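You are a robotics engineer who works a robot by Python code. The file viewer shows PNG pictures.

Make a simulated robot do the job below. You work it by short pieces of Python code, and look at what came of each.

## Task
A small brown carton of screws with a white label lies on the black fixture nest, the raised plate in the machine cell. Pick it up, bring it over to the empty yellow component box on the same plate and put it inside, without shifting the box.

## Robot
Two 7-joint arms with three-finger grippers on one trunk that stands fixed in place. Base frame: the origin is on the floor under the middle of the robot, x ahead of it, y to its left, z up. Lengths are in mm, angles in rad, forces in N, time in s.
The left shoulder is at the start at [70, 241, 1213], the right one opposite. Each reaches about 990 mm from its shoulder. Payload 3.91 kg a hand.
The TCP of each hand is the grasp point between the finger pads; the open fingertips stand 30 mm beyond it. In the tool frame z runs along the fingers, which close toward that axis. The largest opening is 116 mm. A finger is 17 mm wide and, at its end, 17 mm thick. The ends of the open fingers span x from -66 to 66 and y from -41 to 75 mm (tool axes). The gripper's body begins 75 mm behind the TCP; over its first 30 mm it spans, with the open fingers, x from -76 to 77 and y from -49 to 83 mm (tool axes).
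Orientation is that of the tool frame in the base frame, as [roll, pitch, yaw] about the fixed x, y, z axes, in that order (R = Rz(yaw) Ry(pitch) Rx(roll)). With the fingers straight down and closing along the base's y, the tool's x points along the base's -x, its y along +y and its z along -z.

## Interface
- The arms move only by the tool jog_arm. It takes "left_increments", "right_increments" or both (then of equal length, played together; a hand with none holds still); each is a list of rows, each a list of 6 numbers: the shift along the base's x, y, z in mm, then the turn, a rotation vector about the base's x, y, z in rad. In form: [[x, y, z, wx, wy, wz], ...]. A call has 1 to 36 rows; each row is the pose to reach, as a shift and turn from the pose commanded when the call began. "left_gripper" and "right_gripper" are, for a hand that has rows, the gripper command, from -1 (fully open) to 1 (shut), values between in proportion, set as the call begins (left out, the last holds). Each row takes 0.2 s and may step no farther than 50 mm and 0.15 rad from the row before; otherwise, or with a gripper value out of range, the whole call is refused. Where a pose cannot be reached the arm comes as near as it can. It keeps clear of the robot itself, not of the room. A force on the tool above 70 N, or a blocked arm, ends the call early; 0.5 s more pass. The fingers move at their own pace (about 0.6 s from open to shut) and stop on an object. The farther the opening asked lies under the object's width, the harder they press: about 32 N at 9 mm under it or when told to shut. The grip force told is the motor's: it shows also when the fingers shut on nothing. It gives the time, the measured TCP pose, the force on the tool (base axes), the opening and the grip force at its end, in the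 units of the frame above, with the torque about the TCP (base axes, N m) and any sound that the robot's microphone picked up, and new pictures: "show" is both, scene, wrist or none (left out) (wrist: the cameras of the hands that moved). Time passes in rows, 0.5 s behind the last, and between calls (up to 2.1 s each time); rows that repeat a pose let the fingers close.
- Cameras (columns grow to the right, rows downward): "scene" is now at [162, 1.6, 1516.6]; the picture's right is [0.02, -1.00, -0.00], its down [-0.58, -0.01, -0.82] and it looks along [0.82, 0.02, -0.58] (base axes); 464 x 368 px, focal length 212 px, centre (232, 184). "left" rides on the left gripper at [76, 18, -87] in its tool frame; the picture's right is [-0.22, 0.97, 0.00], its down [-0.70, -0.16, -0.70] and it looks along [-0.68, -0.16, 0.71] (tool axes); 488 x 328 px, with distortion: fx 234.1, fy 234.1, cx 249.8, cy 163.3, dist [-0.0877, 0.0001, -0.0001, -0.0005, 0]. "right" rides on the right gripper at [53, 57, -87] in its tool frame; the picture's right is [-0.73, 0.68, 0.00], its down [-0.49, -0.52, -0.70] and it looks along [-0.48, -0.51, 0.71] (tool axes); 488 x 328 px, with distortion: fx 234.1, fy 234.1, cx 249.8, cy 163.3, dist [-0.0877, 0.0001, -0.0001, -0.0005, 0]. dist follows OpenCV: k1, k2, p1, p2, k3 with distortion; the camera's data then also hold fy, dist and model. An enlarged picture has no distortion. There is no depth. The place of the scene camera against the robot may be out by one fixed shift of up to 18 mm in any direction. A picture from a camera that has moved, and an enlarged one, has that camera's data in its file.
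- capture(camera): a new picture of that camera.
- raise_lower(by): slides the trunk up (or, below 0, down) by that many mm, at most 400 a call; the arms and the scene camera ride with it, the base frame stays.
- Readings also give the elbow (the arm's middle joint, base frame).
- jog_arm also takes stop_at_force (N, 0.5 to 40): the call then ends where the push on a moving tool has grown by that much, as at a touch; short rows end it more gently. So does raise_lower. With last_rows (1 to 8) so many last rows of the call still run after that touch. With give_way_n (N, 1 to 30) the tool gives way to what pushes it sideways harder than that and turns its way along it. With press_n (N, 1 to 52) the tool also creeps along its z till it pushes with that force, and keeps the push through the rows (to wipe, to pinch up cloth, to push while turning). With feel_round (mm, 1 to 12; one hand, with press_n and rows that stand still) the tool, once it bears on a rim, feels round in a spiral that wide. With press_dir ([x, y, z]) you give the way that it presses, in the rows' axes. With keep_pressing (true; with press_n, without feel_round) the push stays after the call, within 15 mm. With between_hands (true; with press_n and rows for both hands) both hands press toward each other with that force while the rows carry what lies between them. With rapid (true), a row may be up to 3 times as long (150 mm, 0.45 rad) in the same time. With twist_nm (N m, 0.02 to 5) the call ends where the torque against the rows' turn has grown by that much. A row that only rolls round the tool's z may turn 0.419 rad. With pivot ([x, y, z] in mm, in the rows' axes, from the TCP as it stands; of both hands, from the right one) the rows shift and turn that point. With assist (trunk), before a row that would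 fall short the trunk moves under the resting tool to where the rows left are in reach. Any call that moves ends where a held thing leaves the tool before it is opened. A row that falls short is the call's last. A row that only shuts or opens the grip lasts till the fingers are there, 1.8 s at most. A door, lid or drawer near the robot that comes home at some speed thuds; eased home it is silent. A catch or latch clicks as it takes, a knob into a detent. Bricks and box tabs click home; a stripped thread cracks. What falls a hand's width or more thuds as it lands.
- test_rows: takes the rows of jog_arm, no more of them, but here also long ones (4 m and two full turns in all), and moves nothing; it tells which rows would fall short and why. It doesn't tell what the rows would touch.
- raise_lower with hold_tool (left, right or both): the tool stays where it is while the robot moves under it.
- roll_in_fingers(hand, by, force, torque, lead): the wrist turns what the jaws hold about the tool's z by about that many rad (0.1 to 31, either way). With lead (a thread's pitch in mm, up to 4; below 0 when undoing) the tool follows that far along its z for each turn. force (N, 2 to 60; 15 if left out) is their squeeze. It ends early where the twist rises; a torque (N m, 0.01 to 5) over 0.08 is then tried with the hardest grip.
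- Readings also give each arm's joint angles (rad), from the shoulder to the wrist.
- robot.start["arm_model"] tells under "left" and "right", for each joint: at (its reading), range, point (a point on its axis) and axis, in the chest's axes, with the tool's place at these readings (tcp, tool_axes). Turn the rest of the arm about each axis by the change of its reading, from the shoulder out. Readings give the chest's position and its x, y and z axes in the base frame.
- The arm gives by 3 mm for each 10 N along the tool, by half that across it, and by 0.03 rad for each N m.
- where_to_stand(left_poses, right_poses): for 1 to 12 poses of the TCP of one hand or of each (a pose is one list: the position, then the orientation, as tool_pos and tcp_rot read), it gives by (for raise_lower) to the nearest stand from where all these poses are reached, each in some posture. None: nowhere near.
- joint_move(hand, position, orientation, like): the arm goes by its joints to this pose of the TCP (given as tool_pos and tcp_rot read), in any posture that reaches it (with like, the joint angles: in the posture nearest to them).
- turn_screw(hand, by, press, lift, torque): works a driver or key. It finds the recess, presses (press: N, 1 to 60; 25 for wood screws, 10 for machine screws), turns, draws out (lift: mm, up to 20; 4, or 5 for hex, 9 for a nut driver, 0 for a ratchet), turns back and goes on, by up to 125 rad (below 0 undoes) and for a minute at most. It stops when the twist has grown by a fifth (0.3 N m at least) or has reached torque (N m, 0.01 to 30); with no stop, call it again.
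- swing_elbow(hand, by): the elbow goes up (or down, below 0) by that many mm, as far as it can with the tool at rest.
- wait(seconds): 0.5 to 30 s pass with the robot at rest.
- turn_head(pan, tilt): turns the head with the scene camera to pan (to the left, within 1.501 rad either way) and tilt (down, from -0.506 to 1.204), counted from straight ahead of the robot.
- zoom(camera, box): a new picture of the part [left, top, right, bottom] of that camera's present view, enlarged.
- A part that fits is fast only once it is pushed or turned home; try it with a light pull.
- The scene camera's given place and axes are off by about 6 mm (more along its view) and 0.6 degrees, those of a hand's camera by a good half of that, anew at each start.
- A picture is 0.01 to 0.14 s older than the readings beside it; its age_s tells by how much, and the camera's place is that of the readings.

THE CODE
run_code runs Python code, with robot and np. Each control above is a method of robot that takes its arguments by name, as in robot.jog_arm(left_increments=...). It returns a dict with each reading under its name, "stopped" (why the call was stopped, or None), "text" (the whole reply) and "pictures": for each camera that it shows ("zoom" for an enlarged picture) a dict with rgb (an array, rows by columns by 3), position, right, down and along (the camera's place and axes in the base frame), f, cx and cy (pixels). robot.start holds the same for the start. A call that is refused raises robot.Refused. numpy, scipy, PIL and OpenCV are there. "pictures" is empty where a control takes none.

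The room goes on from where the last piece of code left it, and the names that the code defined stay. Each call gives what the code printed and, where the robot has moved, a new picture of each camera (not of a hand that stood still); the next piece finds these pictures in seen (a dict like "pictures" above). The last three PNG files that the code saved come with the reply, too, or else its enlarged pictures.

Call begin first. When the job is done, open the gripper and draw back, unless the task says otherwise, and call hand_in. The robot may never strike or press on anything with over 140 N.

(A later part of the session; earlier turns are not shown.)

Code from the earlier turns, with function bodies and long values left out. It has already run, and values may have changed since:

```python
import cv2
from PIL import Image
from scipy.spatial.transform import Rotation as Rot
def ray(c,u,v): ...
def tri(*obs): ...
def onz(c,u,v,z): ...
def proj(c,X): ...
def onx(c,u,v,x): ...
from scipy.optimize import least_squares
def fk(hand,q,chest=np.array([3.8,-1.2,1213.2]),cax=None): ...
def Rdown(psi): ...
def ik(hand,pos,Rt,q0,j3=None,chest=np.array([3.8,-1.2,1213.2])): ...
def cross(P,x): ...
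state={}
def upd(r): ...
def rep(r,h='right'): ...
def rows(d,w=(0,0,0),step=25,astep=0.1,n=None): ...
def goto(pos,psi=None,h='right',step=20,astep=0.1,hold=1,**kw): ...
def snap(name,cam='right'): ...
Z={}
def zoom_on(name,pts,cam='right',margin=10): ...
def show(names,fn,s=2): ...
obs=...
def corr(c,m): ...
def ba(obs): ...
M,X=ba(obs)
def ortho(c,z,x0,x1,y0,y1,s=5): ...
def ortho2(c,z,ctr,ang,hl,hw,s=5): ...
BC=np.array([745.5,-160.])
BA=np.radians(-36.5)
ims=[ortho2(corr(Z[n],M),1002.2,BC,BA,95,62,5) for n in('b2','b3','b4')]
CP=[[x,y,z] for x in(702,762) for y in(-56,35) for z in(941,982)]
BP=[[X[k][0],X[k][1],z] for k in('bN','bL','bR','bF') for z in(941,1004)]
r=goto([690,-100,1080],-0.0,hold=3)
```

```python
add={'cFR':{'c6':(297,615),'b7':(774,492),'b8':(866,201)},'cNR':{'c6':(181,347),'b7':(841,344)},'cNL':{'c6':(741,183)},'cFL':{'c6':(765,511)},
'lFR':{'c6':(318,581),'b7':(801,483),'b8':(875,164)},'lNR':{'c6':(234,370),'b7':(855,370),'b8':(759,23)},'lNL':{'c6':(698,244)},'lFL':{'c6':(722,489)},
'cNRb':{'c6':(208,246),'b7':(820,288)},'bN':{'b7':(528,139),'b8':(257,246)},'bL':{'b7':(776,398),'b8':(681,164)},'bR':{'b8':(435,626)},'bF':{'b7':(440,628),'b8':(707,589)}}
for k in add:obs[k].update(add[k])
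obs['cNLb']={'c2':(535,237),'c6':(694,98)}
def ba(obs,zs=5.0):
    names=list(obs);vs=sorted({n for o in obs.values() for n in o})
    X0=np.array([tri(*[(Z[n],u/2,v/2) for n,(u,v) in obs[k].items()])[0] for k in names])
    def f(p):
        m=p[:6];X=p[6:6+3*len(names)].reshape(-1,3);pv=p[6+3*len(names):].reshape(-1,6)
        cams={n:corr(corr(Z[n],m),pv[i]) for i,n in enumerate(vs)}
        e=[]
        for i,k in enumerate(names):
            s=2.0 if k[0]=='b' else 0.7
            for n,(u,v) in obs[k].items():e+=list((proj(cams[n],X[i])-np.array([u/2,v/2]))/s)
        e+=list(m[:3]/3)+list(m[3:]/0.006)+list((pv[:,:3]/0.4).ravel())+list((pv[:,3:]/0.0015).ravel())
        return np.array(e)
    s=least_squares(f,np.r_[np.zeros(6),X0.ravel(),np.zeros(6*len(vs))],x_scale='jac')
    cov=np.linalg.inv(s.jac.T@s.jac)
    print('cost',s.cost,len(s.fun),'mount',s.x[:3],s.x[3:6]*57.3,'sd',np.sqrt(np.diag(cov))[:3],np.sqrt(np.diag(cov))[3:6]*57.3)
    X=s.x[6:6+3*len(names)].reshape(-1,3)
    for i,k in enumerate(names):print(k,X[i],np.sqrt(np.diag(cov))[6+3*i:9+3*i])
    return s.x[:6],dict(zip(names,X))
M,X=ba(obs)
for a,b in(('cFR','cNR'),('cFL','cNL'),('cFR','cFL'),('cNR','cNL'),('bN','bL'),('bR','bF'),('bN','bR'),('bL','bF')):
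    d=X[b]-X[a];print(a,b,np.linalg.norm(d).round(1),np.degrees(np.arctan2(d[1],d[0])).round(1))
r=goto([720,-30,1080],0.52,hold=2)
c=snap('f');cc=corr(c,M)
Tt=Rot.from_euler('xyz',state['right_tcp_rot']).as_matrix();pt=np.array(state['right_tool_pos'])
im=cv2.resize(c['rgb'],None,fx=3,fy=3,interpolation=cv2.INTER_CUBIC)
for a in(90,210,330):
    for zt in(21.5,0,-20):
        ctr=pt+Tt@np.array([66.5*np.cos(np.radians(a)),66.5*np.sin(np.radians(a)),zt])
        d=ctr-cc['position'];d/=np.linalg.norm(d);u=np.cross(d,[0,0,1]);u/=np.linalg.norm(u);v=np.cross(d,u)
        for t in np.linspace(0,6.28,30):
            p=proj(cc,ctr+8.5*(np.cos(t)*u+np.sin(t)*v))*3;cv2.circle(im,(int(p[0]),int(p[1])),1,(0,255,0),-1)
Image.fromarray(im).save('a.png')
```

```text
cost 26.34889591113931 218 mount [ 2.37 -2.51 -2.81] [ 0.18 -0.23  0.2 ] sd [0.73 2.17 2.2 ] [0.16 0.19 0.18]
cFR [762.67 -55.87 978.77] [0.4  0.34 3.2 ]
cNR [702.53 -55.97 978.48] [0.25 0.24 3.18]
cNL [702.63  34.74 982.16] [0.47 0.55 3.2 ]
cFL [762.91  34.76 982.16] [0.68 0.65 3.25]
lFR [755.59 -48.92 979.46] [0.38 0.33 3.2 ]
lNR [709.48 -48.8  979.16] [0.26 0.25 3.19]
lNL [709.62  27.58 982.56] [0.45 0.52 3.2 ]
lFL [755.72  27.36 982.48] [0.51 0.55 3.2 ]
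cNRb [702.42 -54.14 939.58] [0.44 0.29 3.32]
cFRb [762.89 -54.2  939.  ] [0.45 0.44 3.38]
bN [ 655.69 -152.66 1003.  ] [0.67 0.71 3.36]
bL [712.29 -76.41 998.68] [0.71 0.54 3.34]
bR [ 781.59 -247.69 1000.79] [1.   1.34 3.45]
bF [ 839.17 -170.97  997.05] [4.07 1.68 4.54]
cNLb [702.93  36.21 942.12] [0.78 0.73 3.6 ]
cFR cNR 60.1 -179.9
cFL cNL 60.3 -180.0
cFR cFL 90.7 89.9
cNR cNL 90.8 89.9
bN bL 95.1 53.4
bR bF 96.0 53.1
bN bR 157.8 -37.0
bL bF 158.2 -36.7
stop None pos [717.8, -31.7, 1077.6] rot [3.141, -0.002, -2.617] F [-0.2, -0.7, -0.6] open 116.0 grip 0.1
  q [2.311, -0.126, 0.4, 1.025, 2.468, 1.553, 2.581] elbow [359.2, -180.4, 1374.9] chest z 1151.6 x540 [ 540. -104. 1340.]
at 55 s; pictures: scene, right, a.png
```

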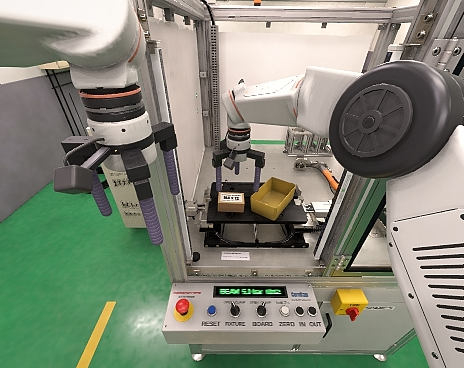

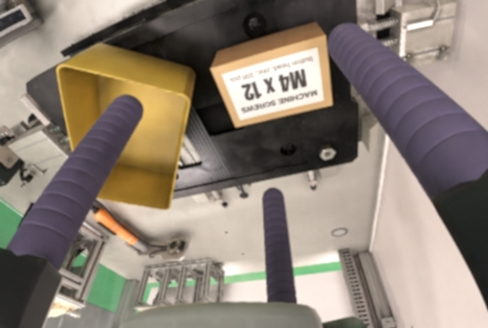

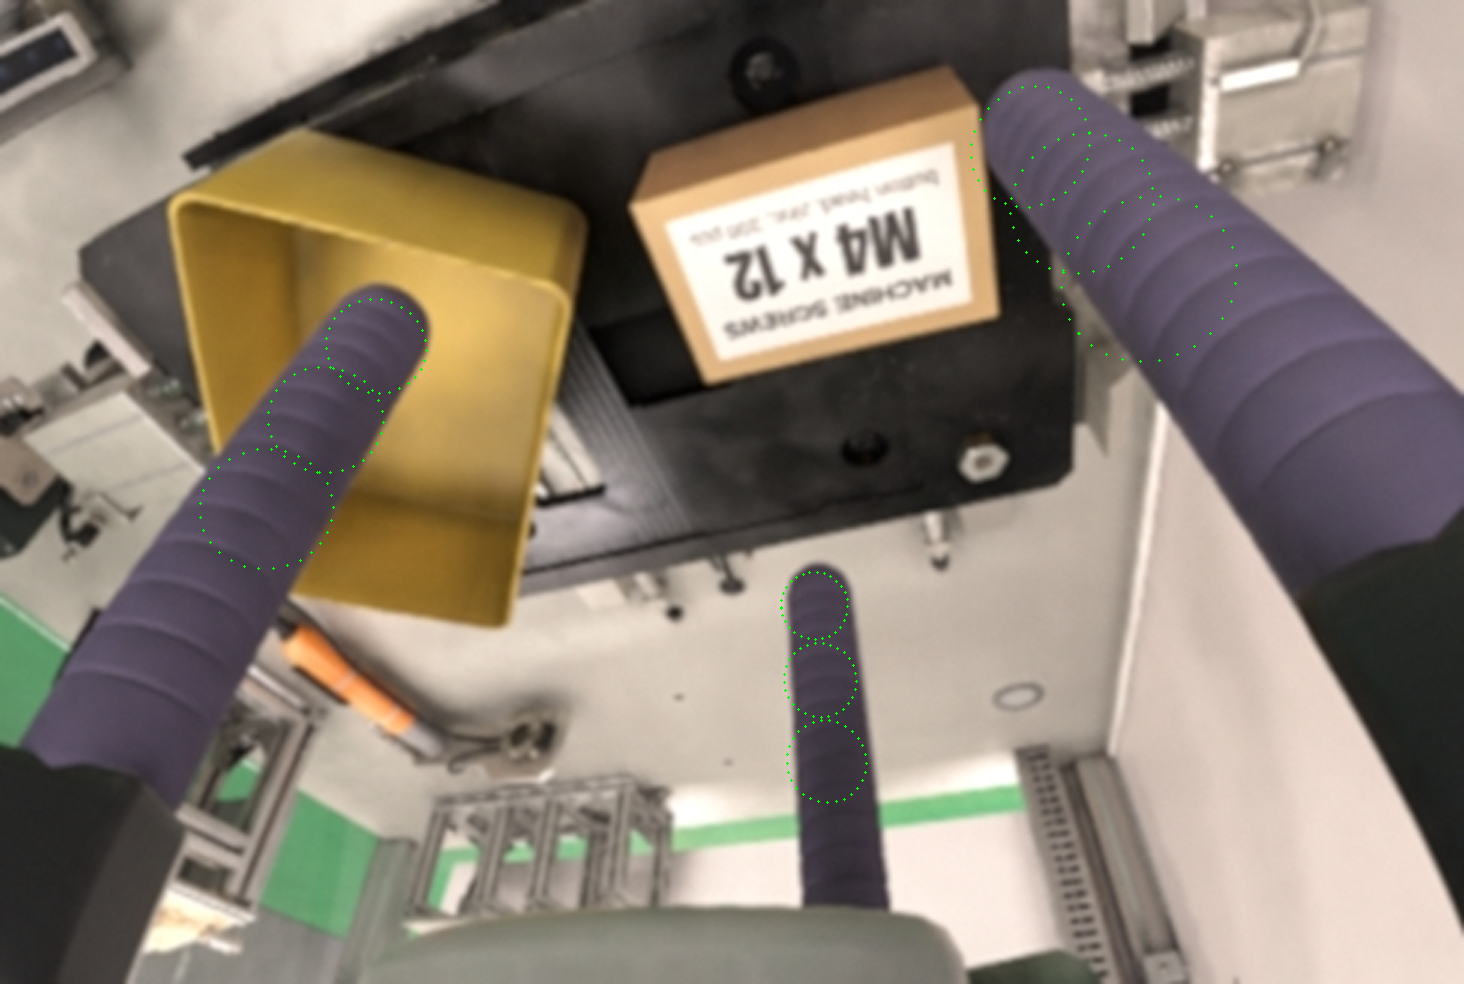

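```python
def gotoR(pos,Rt,h='right',step=20,astep=0.1,hold=3,**kw):
    p=np.array(state[h+'_tool_pos']);Rc=Rot.from_euler('xyz',state[h+'_tcp_rot']).as_matrix()
    w=Rot.from_matrix(Rt@Rc.T).as_rotvec()
    rr=rows(np.array(pos)-p,w,step,astep);rr=rr+[rr[-1]]*hold
    r=robot.jog_arm(**{h+'_increments':rr},**kw);rep(r,h);return r
tilt=Rot.from_rotvec([np.radians(2.2),0,0]).as_matrix()
Rp=tilt@Rdown(np.radians(30))
up=tilt@np.array([0,0,1.])
Ctop=np.array([732.7,-10.6,981.5])
Pg=Ctop+np.array([32,0,0])
r=gotoR(Pg+up*75,Rp)
r=gotoR(Pg+up*45,Rp,step=10,stop_at_force=5)
def fingers(rad=66.5,zt=21.5):
    Tt=Rot.from_euler('xyz',state['right_tcp_rot']).as_matrix();pt=np.array(state['right_tool_pos'])
    return np.array([pt+Tt@np.array([rad*np.cos(np.radians(a)),rad*np.sin(np.radians(a)),zt]) for a in(90,210,330)])
print(fingers(),Pg+up*45)
zoom_on('s1',CP+list(fingers()),'scene',margin=12);show(['s1'],'a.png')
c=snap('h1');Image.fromarray(c['rgb']).resize((1464,984),Image.BICUBIC).save('b.png')
```

```text
stop None pos [766.0, -12.3, 1053.9] rot [3.111, 0.025, -2.618] F [-0.4, -0.4, 0.2] open 116.0 grip 0.0
  q [2.114, -0.18, 0.384, 0.71, 2.431, 1.665, 2.499] elbow [393.9, -163.9, 1310.5] chest z 1151.6 x540 [ 540. -106. 1301.]
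stop None pos [765.6, -10.8, 1027.5] rot [3.109, 0.016, -2.62] F [0.2, -0.6, -0.2] open 116.0 grip 0.1
  q [2.087, -0.176, 0.391, 0.735, 2.433, 1.618, 2.527] elbow [399.5, -161.8, 1298.5] chest z 1151.6 x540 [ 540. -107. 1286.]
[[ 732.4    47.59 1008.18]
 [ 832.05  -10.13 1005.85]
 [ 732.2   -67.52 1004.01]] [ 764.7   -12.33 1026.47]
s1 [206, 166, 263, 227] (368, 464, 3) 1275.9 [ 163.4    1.3 1454.9]
at 59 s; pictures: scene, right, a.png, b.png
```

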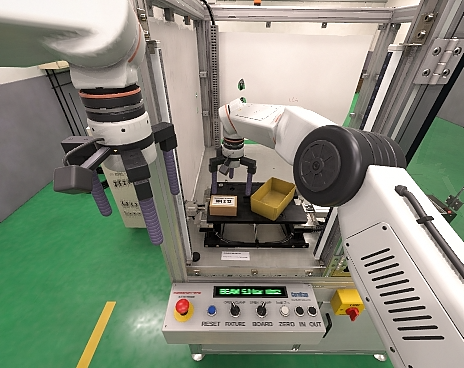

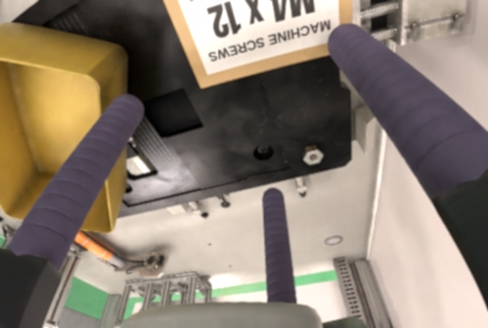

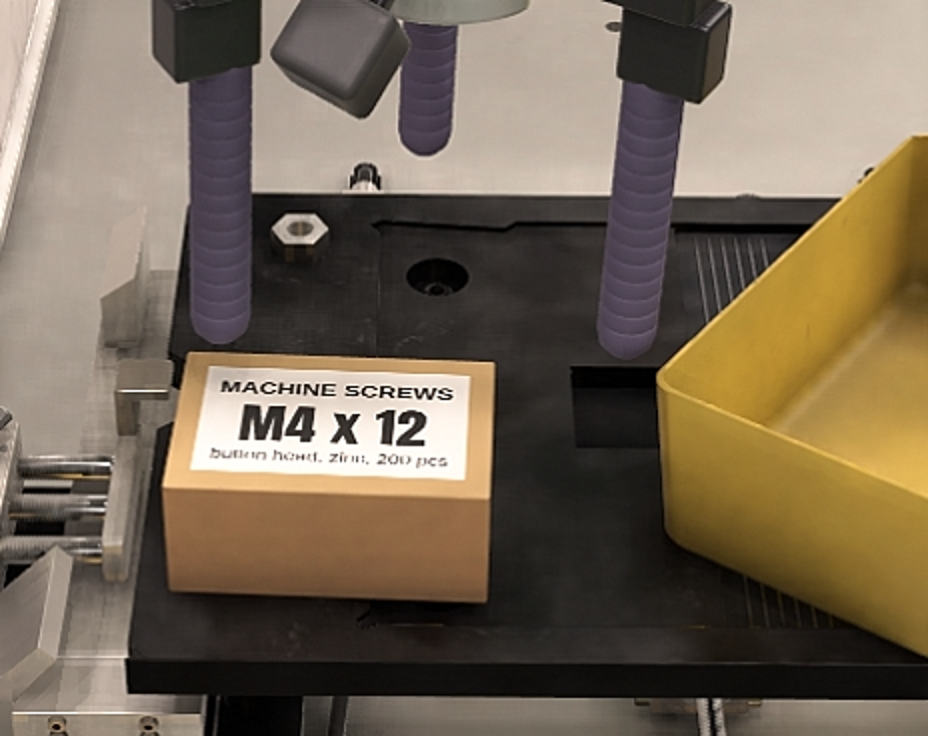

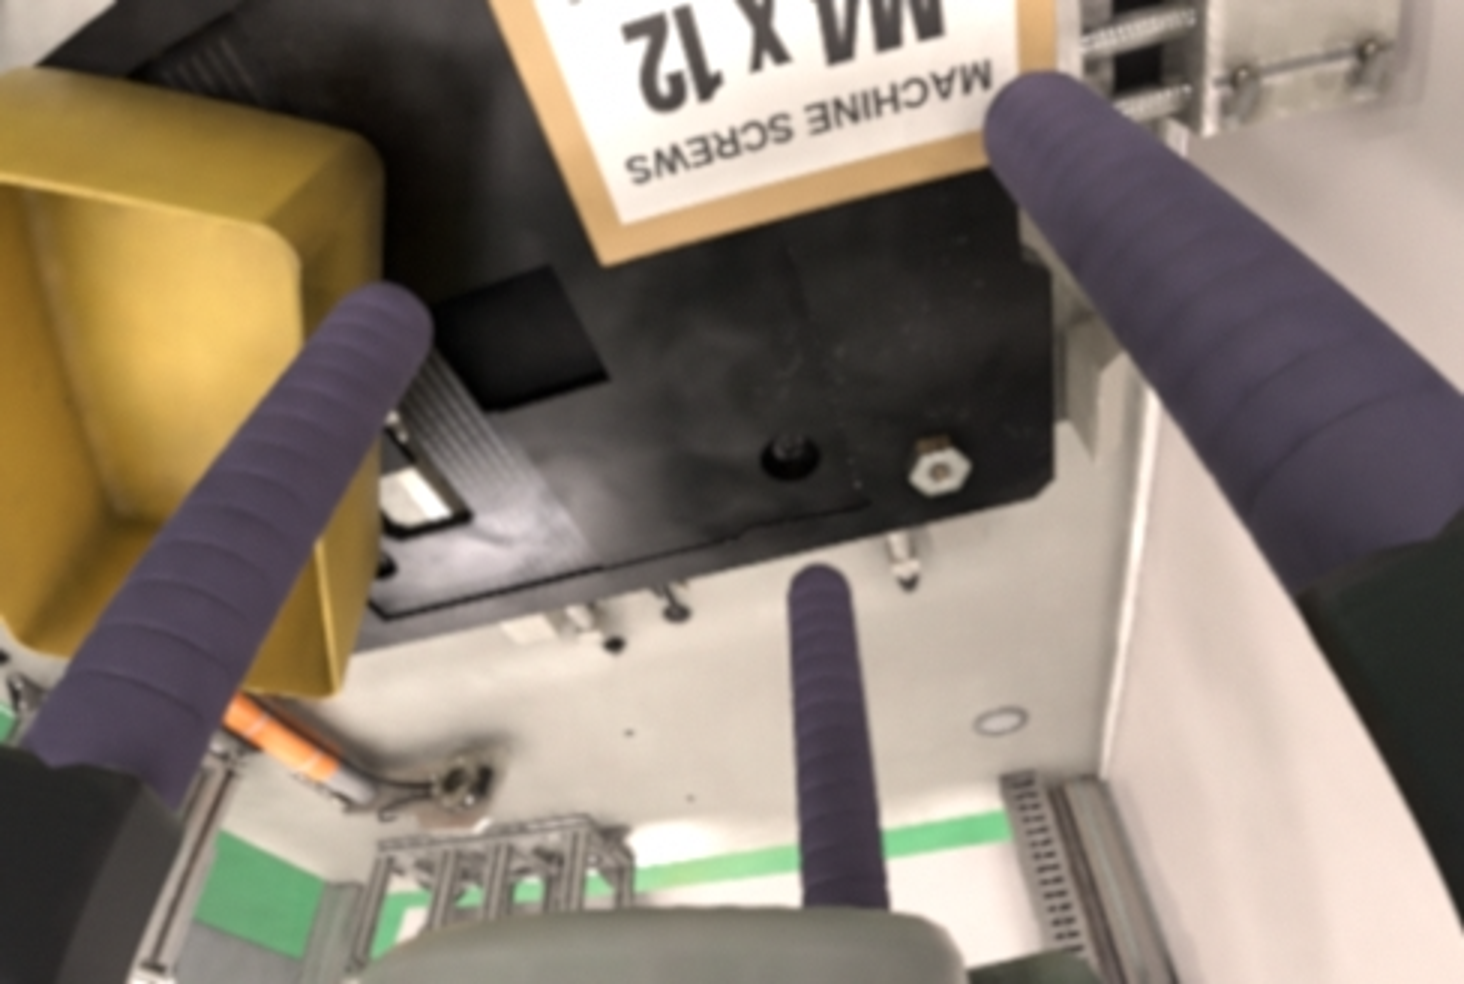

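```python
print(r['text'])
r=gotoR([760,-12,1075],Rdown(0.52),step=15)
r=gotoR([690,-5,1080],Rdown(0.52))
CP2=[[x,y,z] for x in(675,760) for y in(-45,75) for z in(941,984)]
zoom_on('d1',CP2)
r=robot.wait(seconds=3);rep(r)
zoom_on('d1b',CP2)
print(np.abs(Z['d1']['rgb'].astype(int)-Z['d1b']['rgb']).mean())
show(['d1'],'a.png');show(['d1b'],'b.png')
zoom_on('s2',CP2+BP,'scene',margin=12);show(['s2'],'c.png')
```

```text
time: 59.2
left_tool_pos: [416.0, 128.7, 1230.4]
left_tcp_rot: [-3.141, -0.003, 3.141]
left_ft_force: [-1.1, 0.9, -0.2]
left_mean force: [-0.01, -0.04, 0.1]
left_wrist_torque: [0.01, -0.01, 0.01]
left_opening: 116.0
left_grasp_force: 0.1
left_joint angles: [2.971, 0.559, 0.791, 1.979, 0.035, -1.77, 1.424]
left_elbow: [149.6, 417.2, 1470.5]
right_tool_pos: [765.6, -10.8, 1027.5]
right_tcp_rot: [3.109, 0.016, -2.62]
right_ft_force: [0.2, -0.6, -0.2]
right_mean force: [0.19, -0.03, -0.01]
right_wrist_torque: [0.04, 0.01, -0.01]
right_opening: 116.0
right_grasp_force: 0.1
right_joint angles: [2.087, -0.176, 0.391, 0.735, 2.433, 1.618, 2.527]
right_elbow: [399.5, -161.8, 1298.5]
right joints allow a turn about the tool's z of: [0.524, -5.585]
trunk travel left (down, up): [-690.0, 150.0]
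chest position: [5.5, 0.7, 1151.6]
chest axes: [[1.0, 0.0, -0.004], [0.0, 1.0, -0.0009], [0.004, 0.0009, 1.0]]
head pan, tilt: [-0.002, 0.611]
stop None pos [760.7, -12.0, 1077.9] rot [3.14, -0.002, -2.627] F [0.0, -0.9, -0.1] open 116.0 grip 0.1
  q [2.128, -0.201, 0.375, 0.668, 2.382, 1.761, 2.473] elbow [391.5, -154.3, 1317.0] chest z 1151.6 x540 [ 540.  -97. 1313.]
stop None pos [689.3, -4.9, 1079.3] rot [-3.14, 0.002, -2.62] F [0.1, 0.2, -0.3] open 116.0 grip 0.1
  q [2.375, -0.124, 0.464, 1.14, 2.459, 1.496, 2.684] elbow [341.6, -181.9, 1393.9] chest z 1151.6 x540 [ 540.  -79. 1345.]
d1 [188, 3, 364, 158] (327, 488, 3) 457.7 [ 613.3   17.3 1166. ]
stop None pos [688.9, -5.0, 1079.8] rot [-3.14, 0.002, -2.62] F [-0.4, -0.6, 0.2] open 116.0 grip 0.1
  q [2.375, -0.124, 0.464, 1.14, 2.459, 1.497, 2.683] elbow [342.5, -183.2, 1394.3] chest z 1151.6 x540 [ 540.  -79. 1345.]
d1b [188, 3, 364, 158] (327, 488, 3) 457.7 [ 612.9   17.3 1166.5]
2.358506291672933
s2 [197, 167, 311, 236] (368, 464, 3) 860.8 [ 162.9    1.2 1454.9]
at 65 s; pictures: scene, right, a.png, b.png, c.png
```

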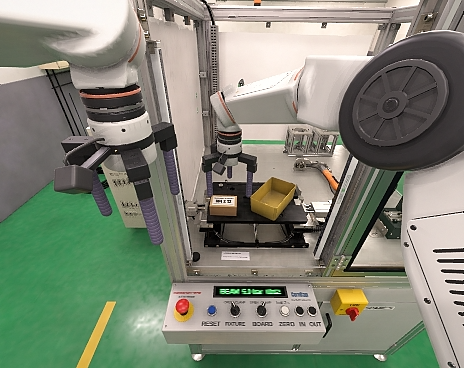

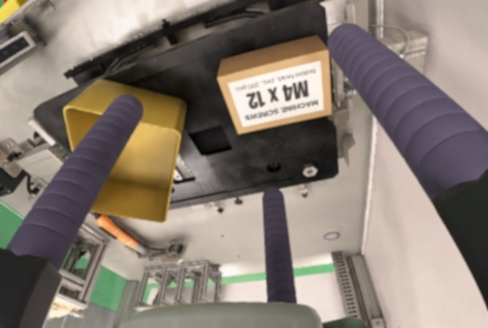

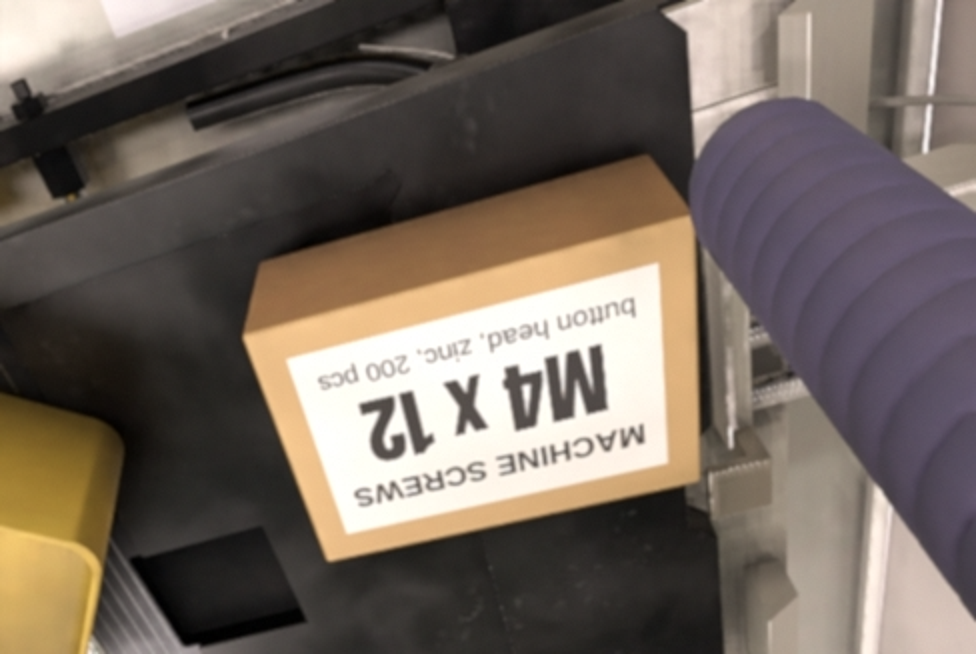

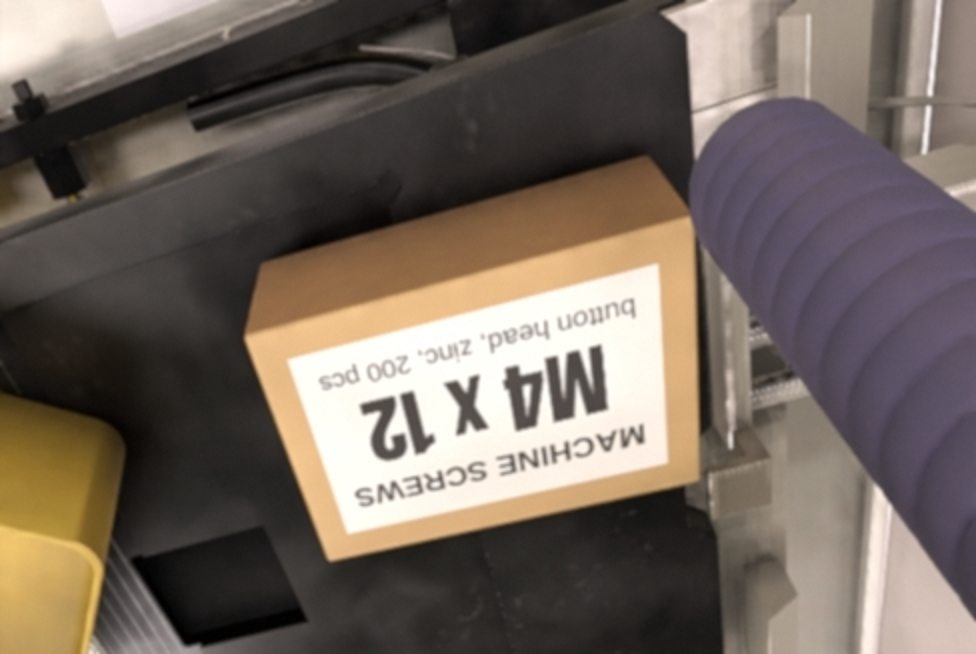

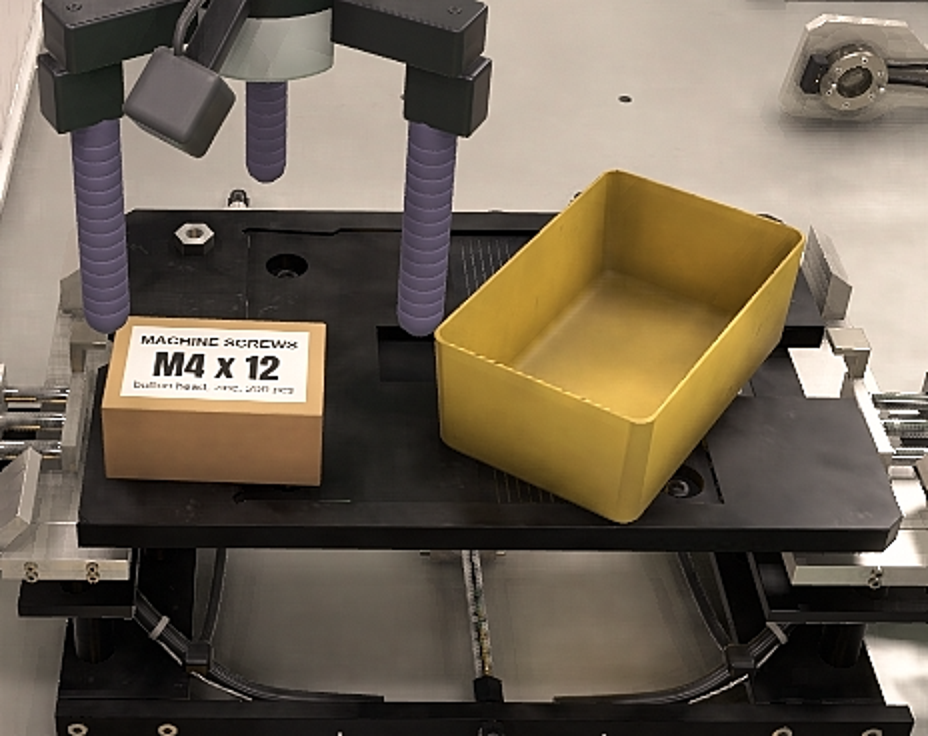

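```python
r=gotoR([705,-10,1075],Rdown(1.45))
r=gotoR([705,-30,1075],Rdown(2.1))
zoom_on('d2',CP2+[[700,100,950],[780,100,950]],margin=20);show(['d2'],'a.png')
ims=[ortho2(corr(Z[n],M),zz,[730,-0.],0,80,110,4) for n,zz in(('d1b',982),('d2',982))]
Image.fromarray(np.hstack(ims)).save('b.png')
```

```text
stop None pos [704.6, -10.0, 1075.5] rot [3.139, -0.002, -1.687] F [0.8, 0.2, 0.2] open 116.0 grip 0.1
  q [2.278, -0.047, 0.602, 1.065, 2.244, 1.573, 1.787] elbow [365.4, -206.8, 1370.5] chest z 1151.6 x540 [ 540. -104. 1336.]
stop None pos [704.6, -30.7, 1074.4] rot [-3.141, 0.002, -1.044] F [0.0, 0.4, -0.5] open 116.0 grip 0.0
  q [2.267, 0.031, 0.663, 1.112, 2.149, 1.571, 1.168] elbow [369.1, -230.9, 1369.3] chest z 1153.5 x540 [ 540. -128. 1336.]
d2 [157, 12, 325, 197] (327, 488, 3) 394.2 [ 681.8 -105.9 1160.1]
at 70 s; pictures: scene, right, a.png, b.png
```

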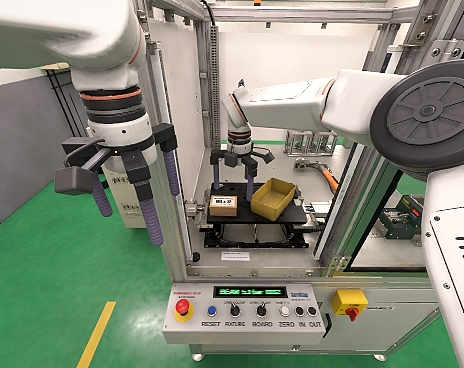

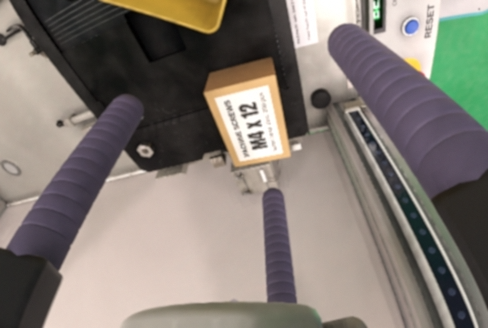

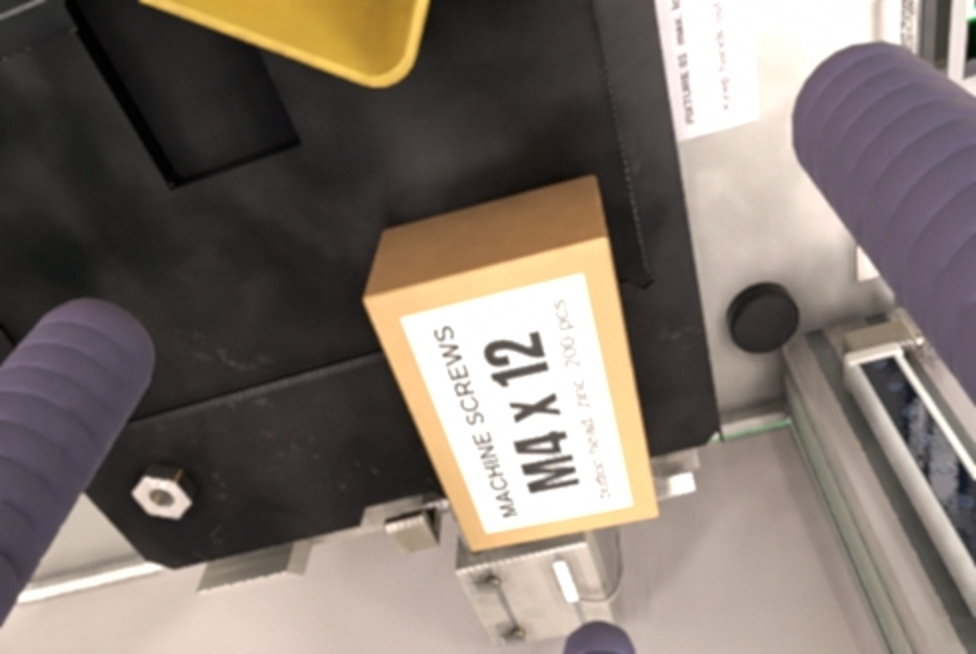

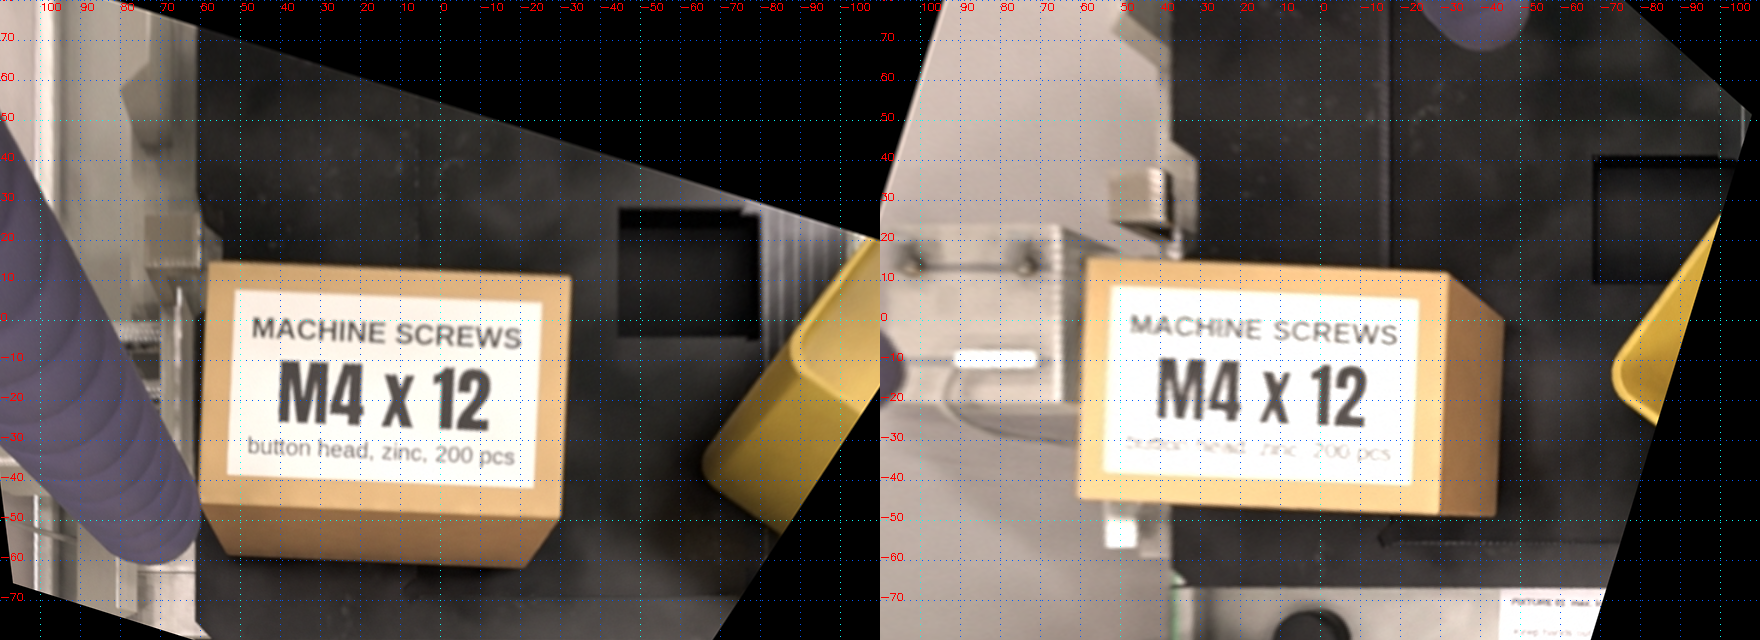

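```python
o2={'FR':((328,562),(364,299)),'NR':((244,335),(607,236)),'NL':((692,215),(658,516)),'FL':((699,481),(472,551)),'NRb':((260,262),(596,175))}
Y={}
for k,(a,b) in o2.items():
    Y[k],e=tri((corr(Z['d1b'],M),a[0]/2,a[1]/2),(corr(Z['d2'],M),b[0]/2,b[1]/2));print(k,Y[k],e)
Ctop=np.mean([Y[k] for k in('FR','NR','NL','FL')],0)
d=Y['FL']+Y['NL']-Y['FR']-Y['NR'];dyaw=np.arctan2(d[1],d[0])-np.pi/2;print(Ctop,np.degrees(dyaw),d/2)
Rp=Rdown(np.radians(30)+dyaw);ex=np.array([np.cos(dyaw),np.sin(dyaw),0]);up=np.array([0,0,1.])
Pg=Ctop+32*ex
r=gotoR([720,-5,1075],Rdown(1.0),hold=0)
r=gotoR(Pg+up*80,Rp)
r=gotoR(Pg+up*42,Rp,step=10,stop_at_force=4)
print(fingers(),Pg)
CP3=[Y[k]-[0,0,h] for k in('FR','NR','NL','FL') for h in(0,40)]
zoom_on('s3',CP3+list(fingers()),'scene',margin=12);show(['s3'],'a.png')
c=snap('h2');cc=corr(c,M);im=cv2.resize(c['rgb'],None,fx=3,fy=3,interpolation=cv2.INTER_CUBIC)
for k in('FR','NR','NL','FL'):
    p=proj(cc,Y[k])*3;cv2.circle(im,(int(p[0]),int(p[1])),4,(0,255,0),1)
Image.fromarray(im).save('b.png')
```

```text
FR [740.82 -32.44 982.9 ] [0.4, 0.4]
NR [681.1  -29.75 981.54] [0.5, 0.5]
NL [685.27  60.73 981.16] [0.6, 0.6]
FL [745.28  58.04 981.65] [0.3, 0.3]
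NRb [680.77 -29.61 942.77] [0.8, 0.8]
[713.12  14.14 981.81] -2.730546058198443 [ 4.32 90.48 -0.81]
stop None pos [720.1, -4.3, 1075.3] rot [-3.141, -0.001, -2.143] F [0.2, 0.0, -0.6] open 116.0 grip 0.1
  q [2.253, -0.108, 0.529, 0.97, 2.316, 1.597, 2.178] elbow [375.2, -186.4, 1361.7] chest z 1153.2 x540 [ 540.  -98. 1334.]
stop None pos [746.3, 11.7, 1061.0] rot [-3.138, 0.004, -2.661] F [-0.3, -0.1, 0.9] open 116.0 grip 0.1
  q [2.145, -0.199, 0.45, 0.763, 2.356, 1.672, 2.618] elbow [388.8, -154.5, 1324.2] chest z 1153.2 x540 [ 540.  -83. 1309.]
stop None pos [744.3, 11.8, 1024.3] rot [3.14, 0.0, -2.666] F [-0.3, -0.1, 0.2] open 116.0 grip 0.0
  q [2.126, -0.183, 0.466, 0.834, 2.368, 1.567, 2.686] elbow [391.6, -159.7, 1319.1] chest z 1153.2 x540 [ 540.  -87. 1291.]
[[ 713.84   70.95 1002.91]
 [ 810.71    8.64 1002.75]
 [ 708.31  -44.1  1002.75]] [745.08  12.62 981.81]
s3 [198, 171, 257, 231] (368, 464, 3) 1297.2 [ 163.3    1.4 1455.9]
at 77 s; pictures: scene, right, a.png, b.png
```

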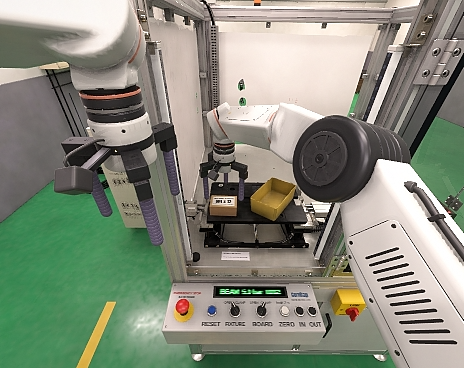

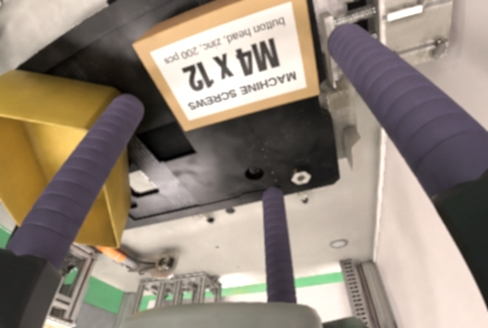

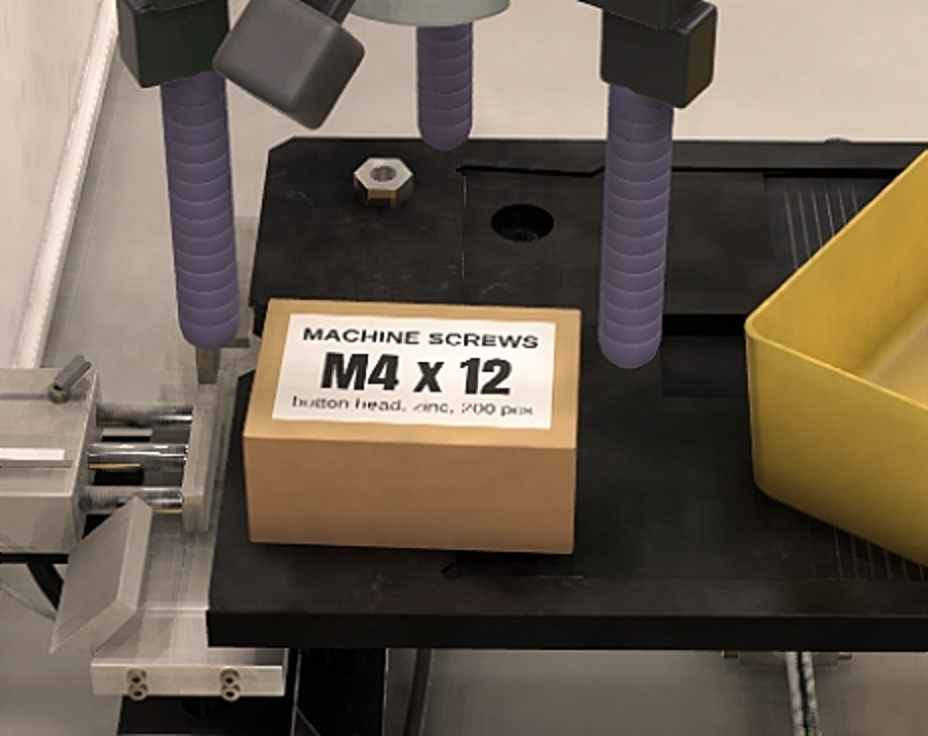

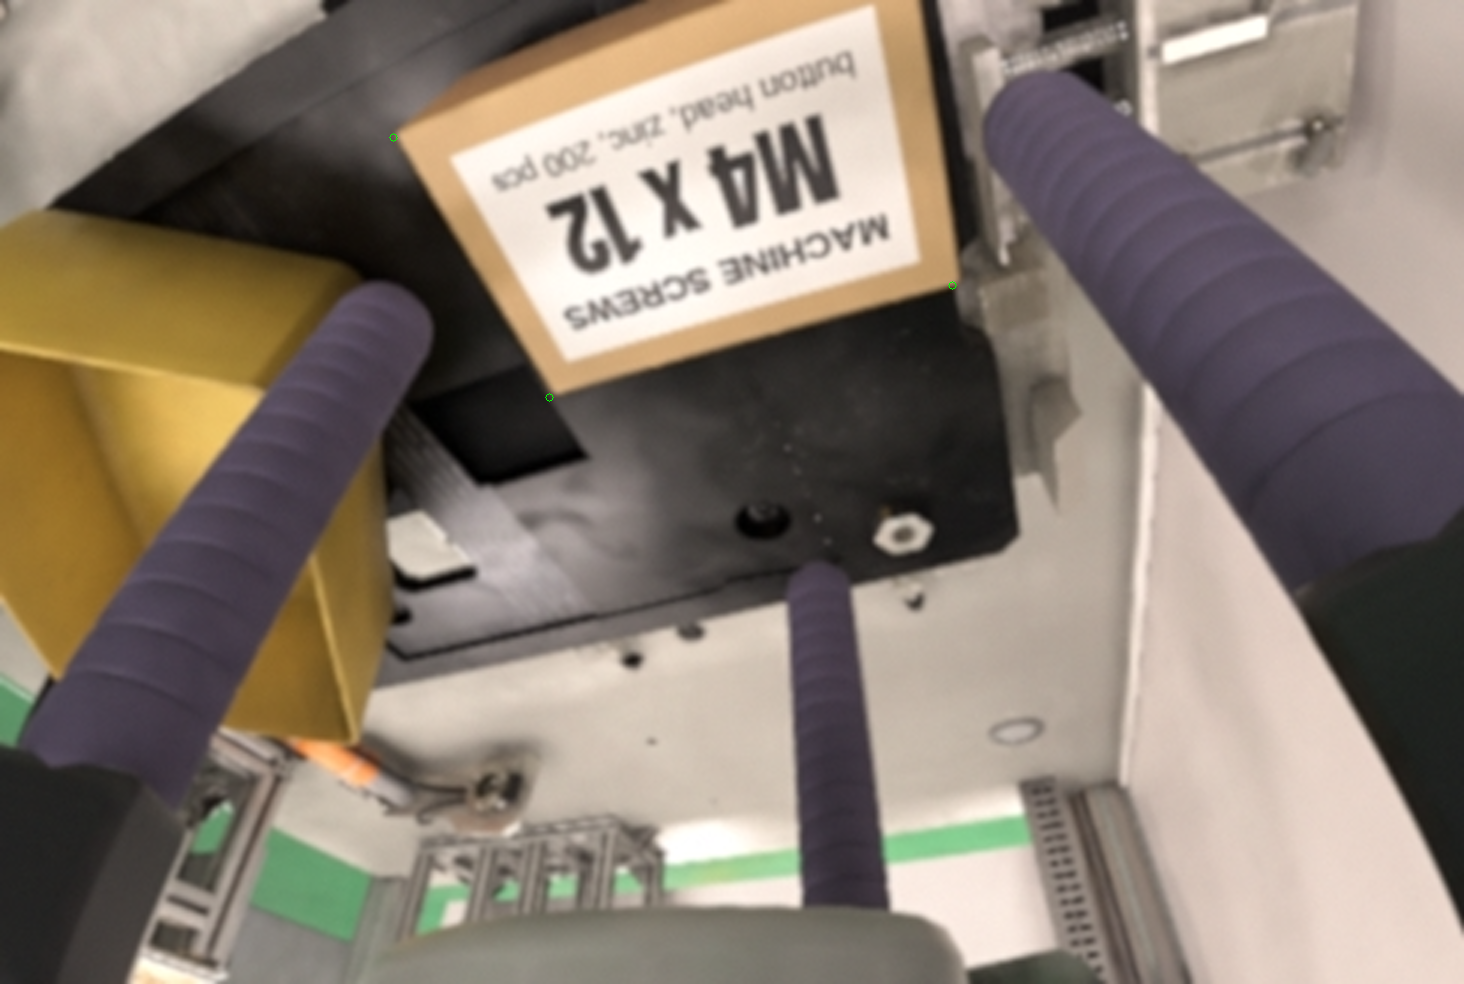

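```python
r=gotoR(Pg+up*20,Rp,step=6,stop_at_force=3)
print(fingers())
if r['stopped'] is None:
    r=gotoR(Pg+up*3,Rp,step=6,stop_at_force=3)
print(fingers(),Pg,r['right_mean force'])
zoom_on('s4',CP3+list(fingers()),'scene',margin=12);show(['s4'],'a.png')
```

```text
stop None pos [744.7, 12.7, 1001.6] rot [3.14, -0.002, -2.668] F [0.1, -0.2, 0.2] open 116.0 grip 0.0
  q [2.101, -0.197, 0.435, 0.838, 2.407, 1.525, 2.697] elbow [395.2, -153.8, 1311.3] chest z 1152.8 x540 [ 540.  -84. 1276.]
[[714.32  71.89 980.21]
 [811.06   9.39 979.93]
 [708.56 -43.15 980.16]]
stop None pos [745.6, 13.7, 985.2] rot [3.14, -0.002, -2.668] F [0.0, 0.7, 0.0] open 116.0 grip 0.2
  q [2.079, -0.197, 0.436, 0.845, 2.407, 1.494, 2.714] elbow [399.4, -156.0, 1305.6] chest z 1152.8 x540 [ 540.  -85. 1265.]
[[715.22  72.89 963.81]
 [811.96  10.39 963.53]
 [709.46 -42.15 963.76]] [745.08  12.62 981.81] [0.08, -0.08, -0.27]
s4 [199, 179, 256, 231] (368, 464, 3) 1496.7 [ 163.3    1.4 1456.7]
at 80 s; pictures: scene, right, a.png
```

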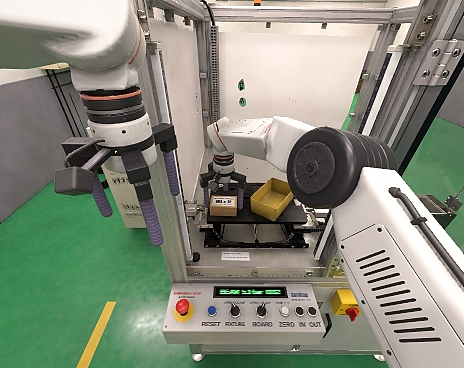

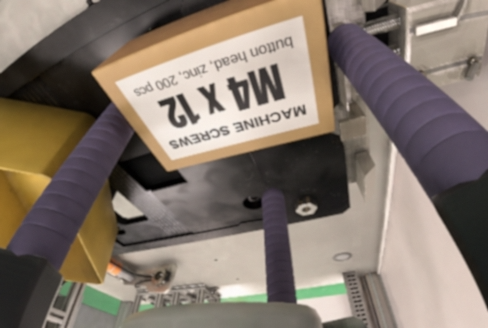

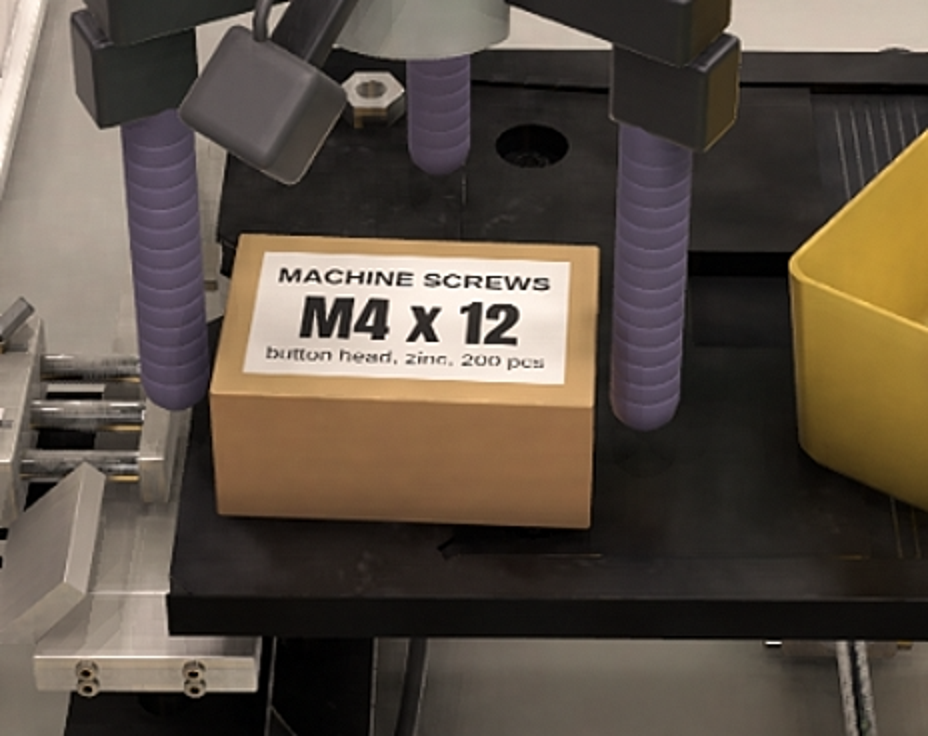

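```python
r=robot.jog_arm(right_increments=[[0,-0.6,0,0,0,0]]*6,right_gripper=-0.66);rep(r);print(r['right_mean force'],r['right_wrist_torque'])
zoom_on('s5',CP3+list(fingers()),'scene',margin=12);show(['s5'],'a.png')
if 101<r['right_opening']<110 and r['right_grasp_force']>10:
    r=robot.jog_arm(right_increments=rows([0,0,16],step=4)+[[0,0,16,0,0,0]]*4);rep(r);print(r['right_mean force'],r['right_wrist_torque'])
    zoom_on('s6',CP3+list(fingers()),'scene',margin=12);show(['s6'],'b.png')
```

```text
stop None pos [745.8, 12.6, 984.7] rot [3.14, -0.003, -2.668] F [-0.9, 1.2, -0.6] open 105.5 grip 31.2
  q [2.079, -0.195, 0.436, 0.845, 2.405, 1.496, 2.712] elbow [399.4, -156.0, 1305.6] chest z 1152.8 x540 [ 540.  -86. 1266.]
[-1.07, 1.22, 0.37] [0.01, -0.01, -0.04]
s5 [199, 179, 256, 231] (368, 464, 3) 1496.7 [ 163.1    1.6 1456.7]
stop None pos [746.1, 13.0, 1000.4] rot [-3.141, -0.001, -2.666] F [0.9, -0.1, -3.6] open 105.5 grip 31.0
  q [2.098, -0.195, 0.44, 0.836, 2.398, 1.524, 2.698] elbow [394.4, -155.6, 1310.4] chest z 1152.8 x540 [ 540.  -85. 1275.]
[0.13, 0.21, -3.65] [-0.01, -0.1, -0.03]
s6 [199, 176, 256, 231] (368, 464, 3) 1415.1 [ 163.9    1.3 1456.6]
at 84 s; pictures: scene, right, a.png, b.png
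```

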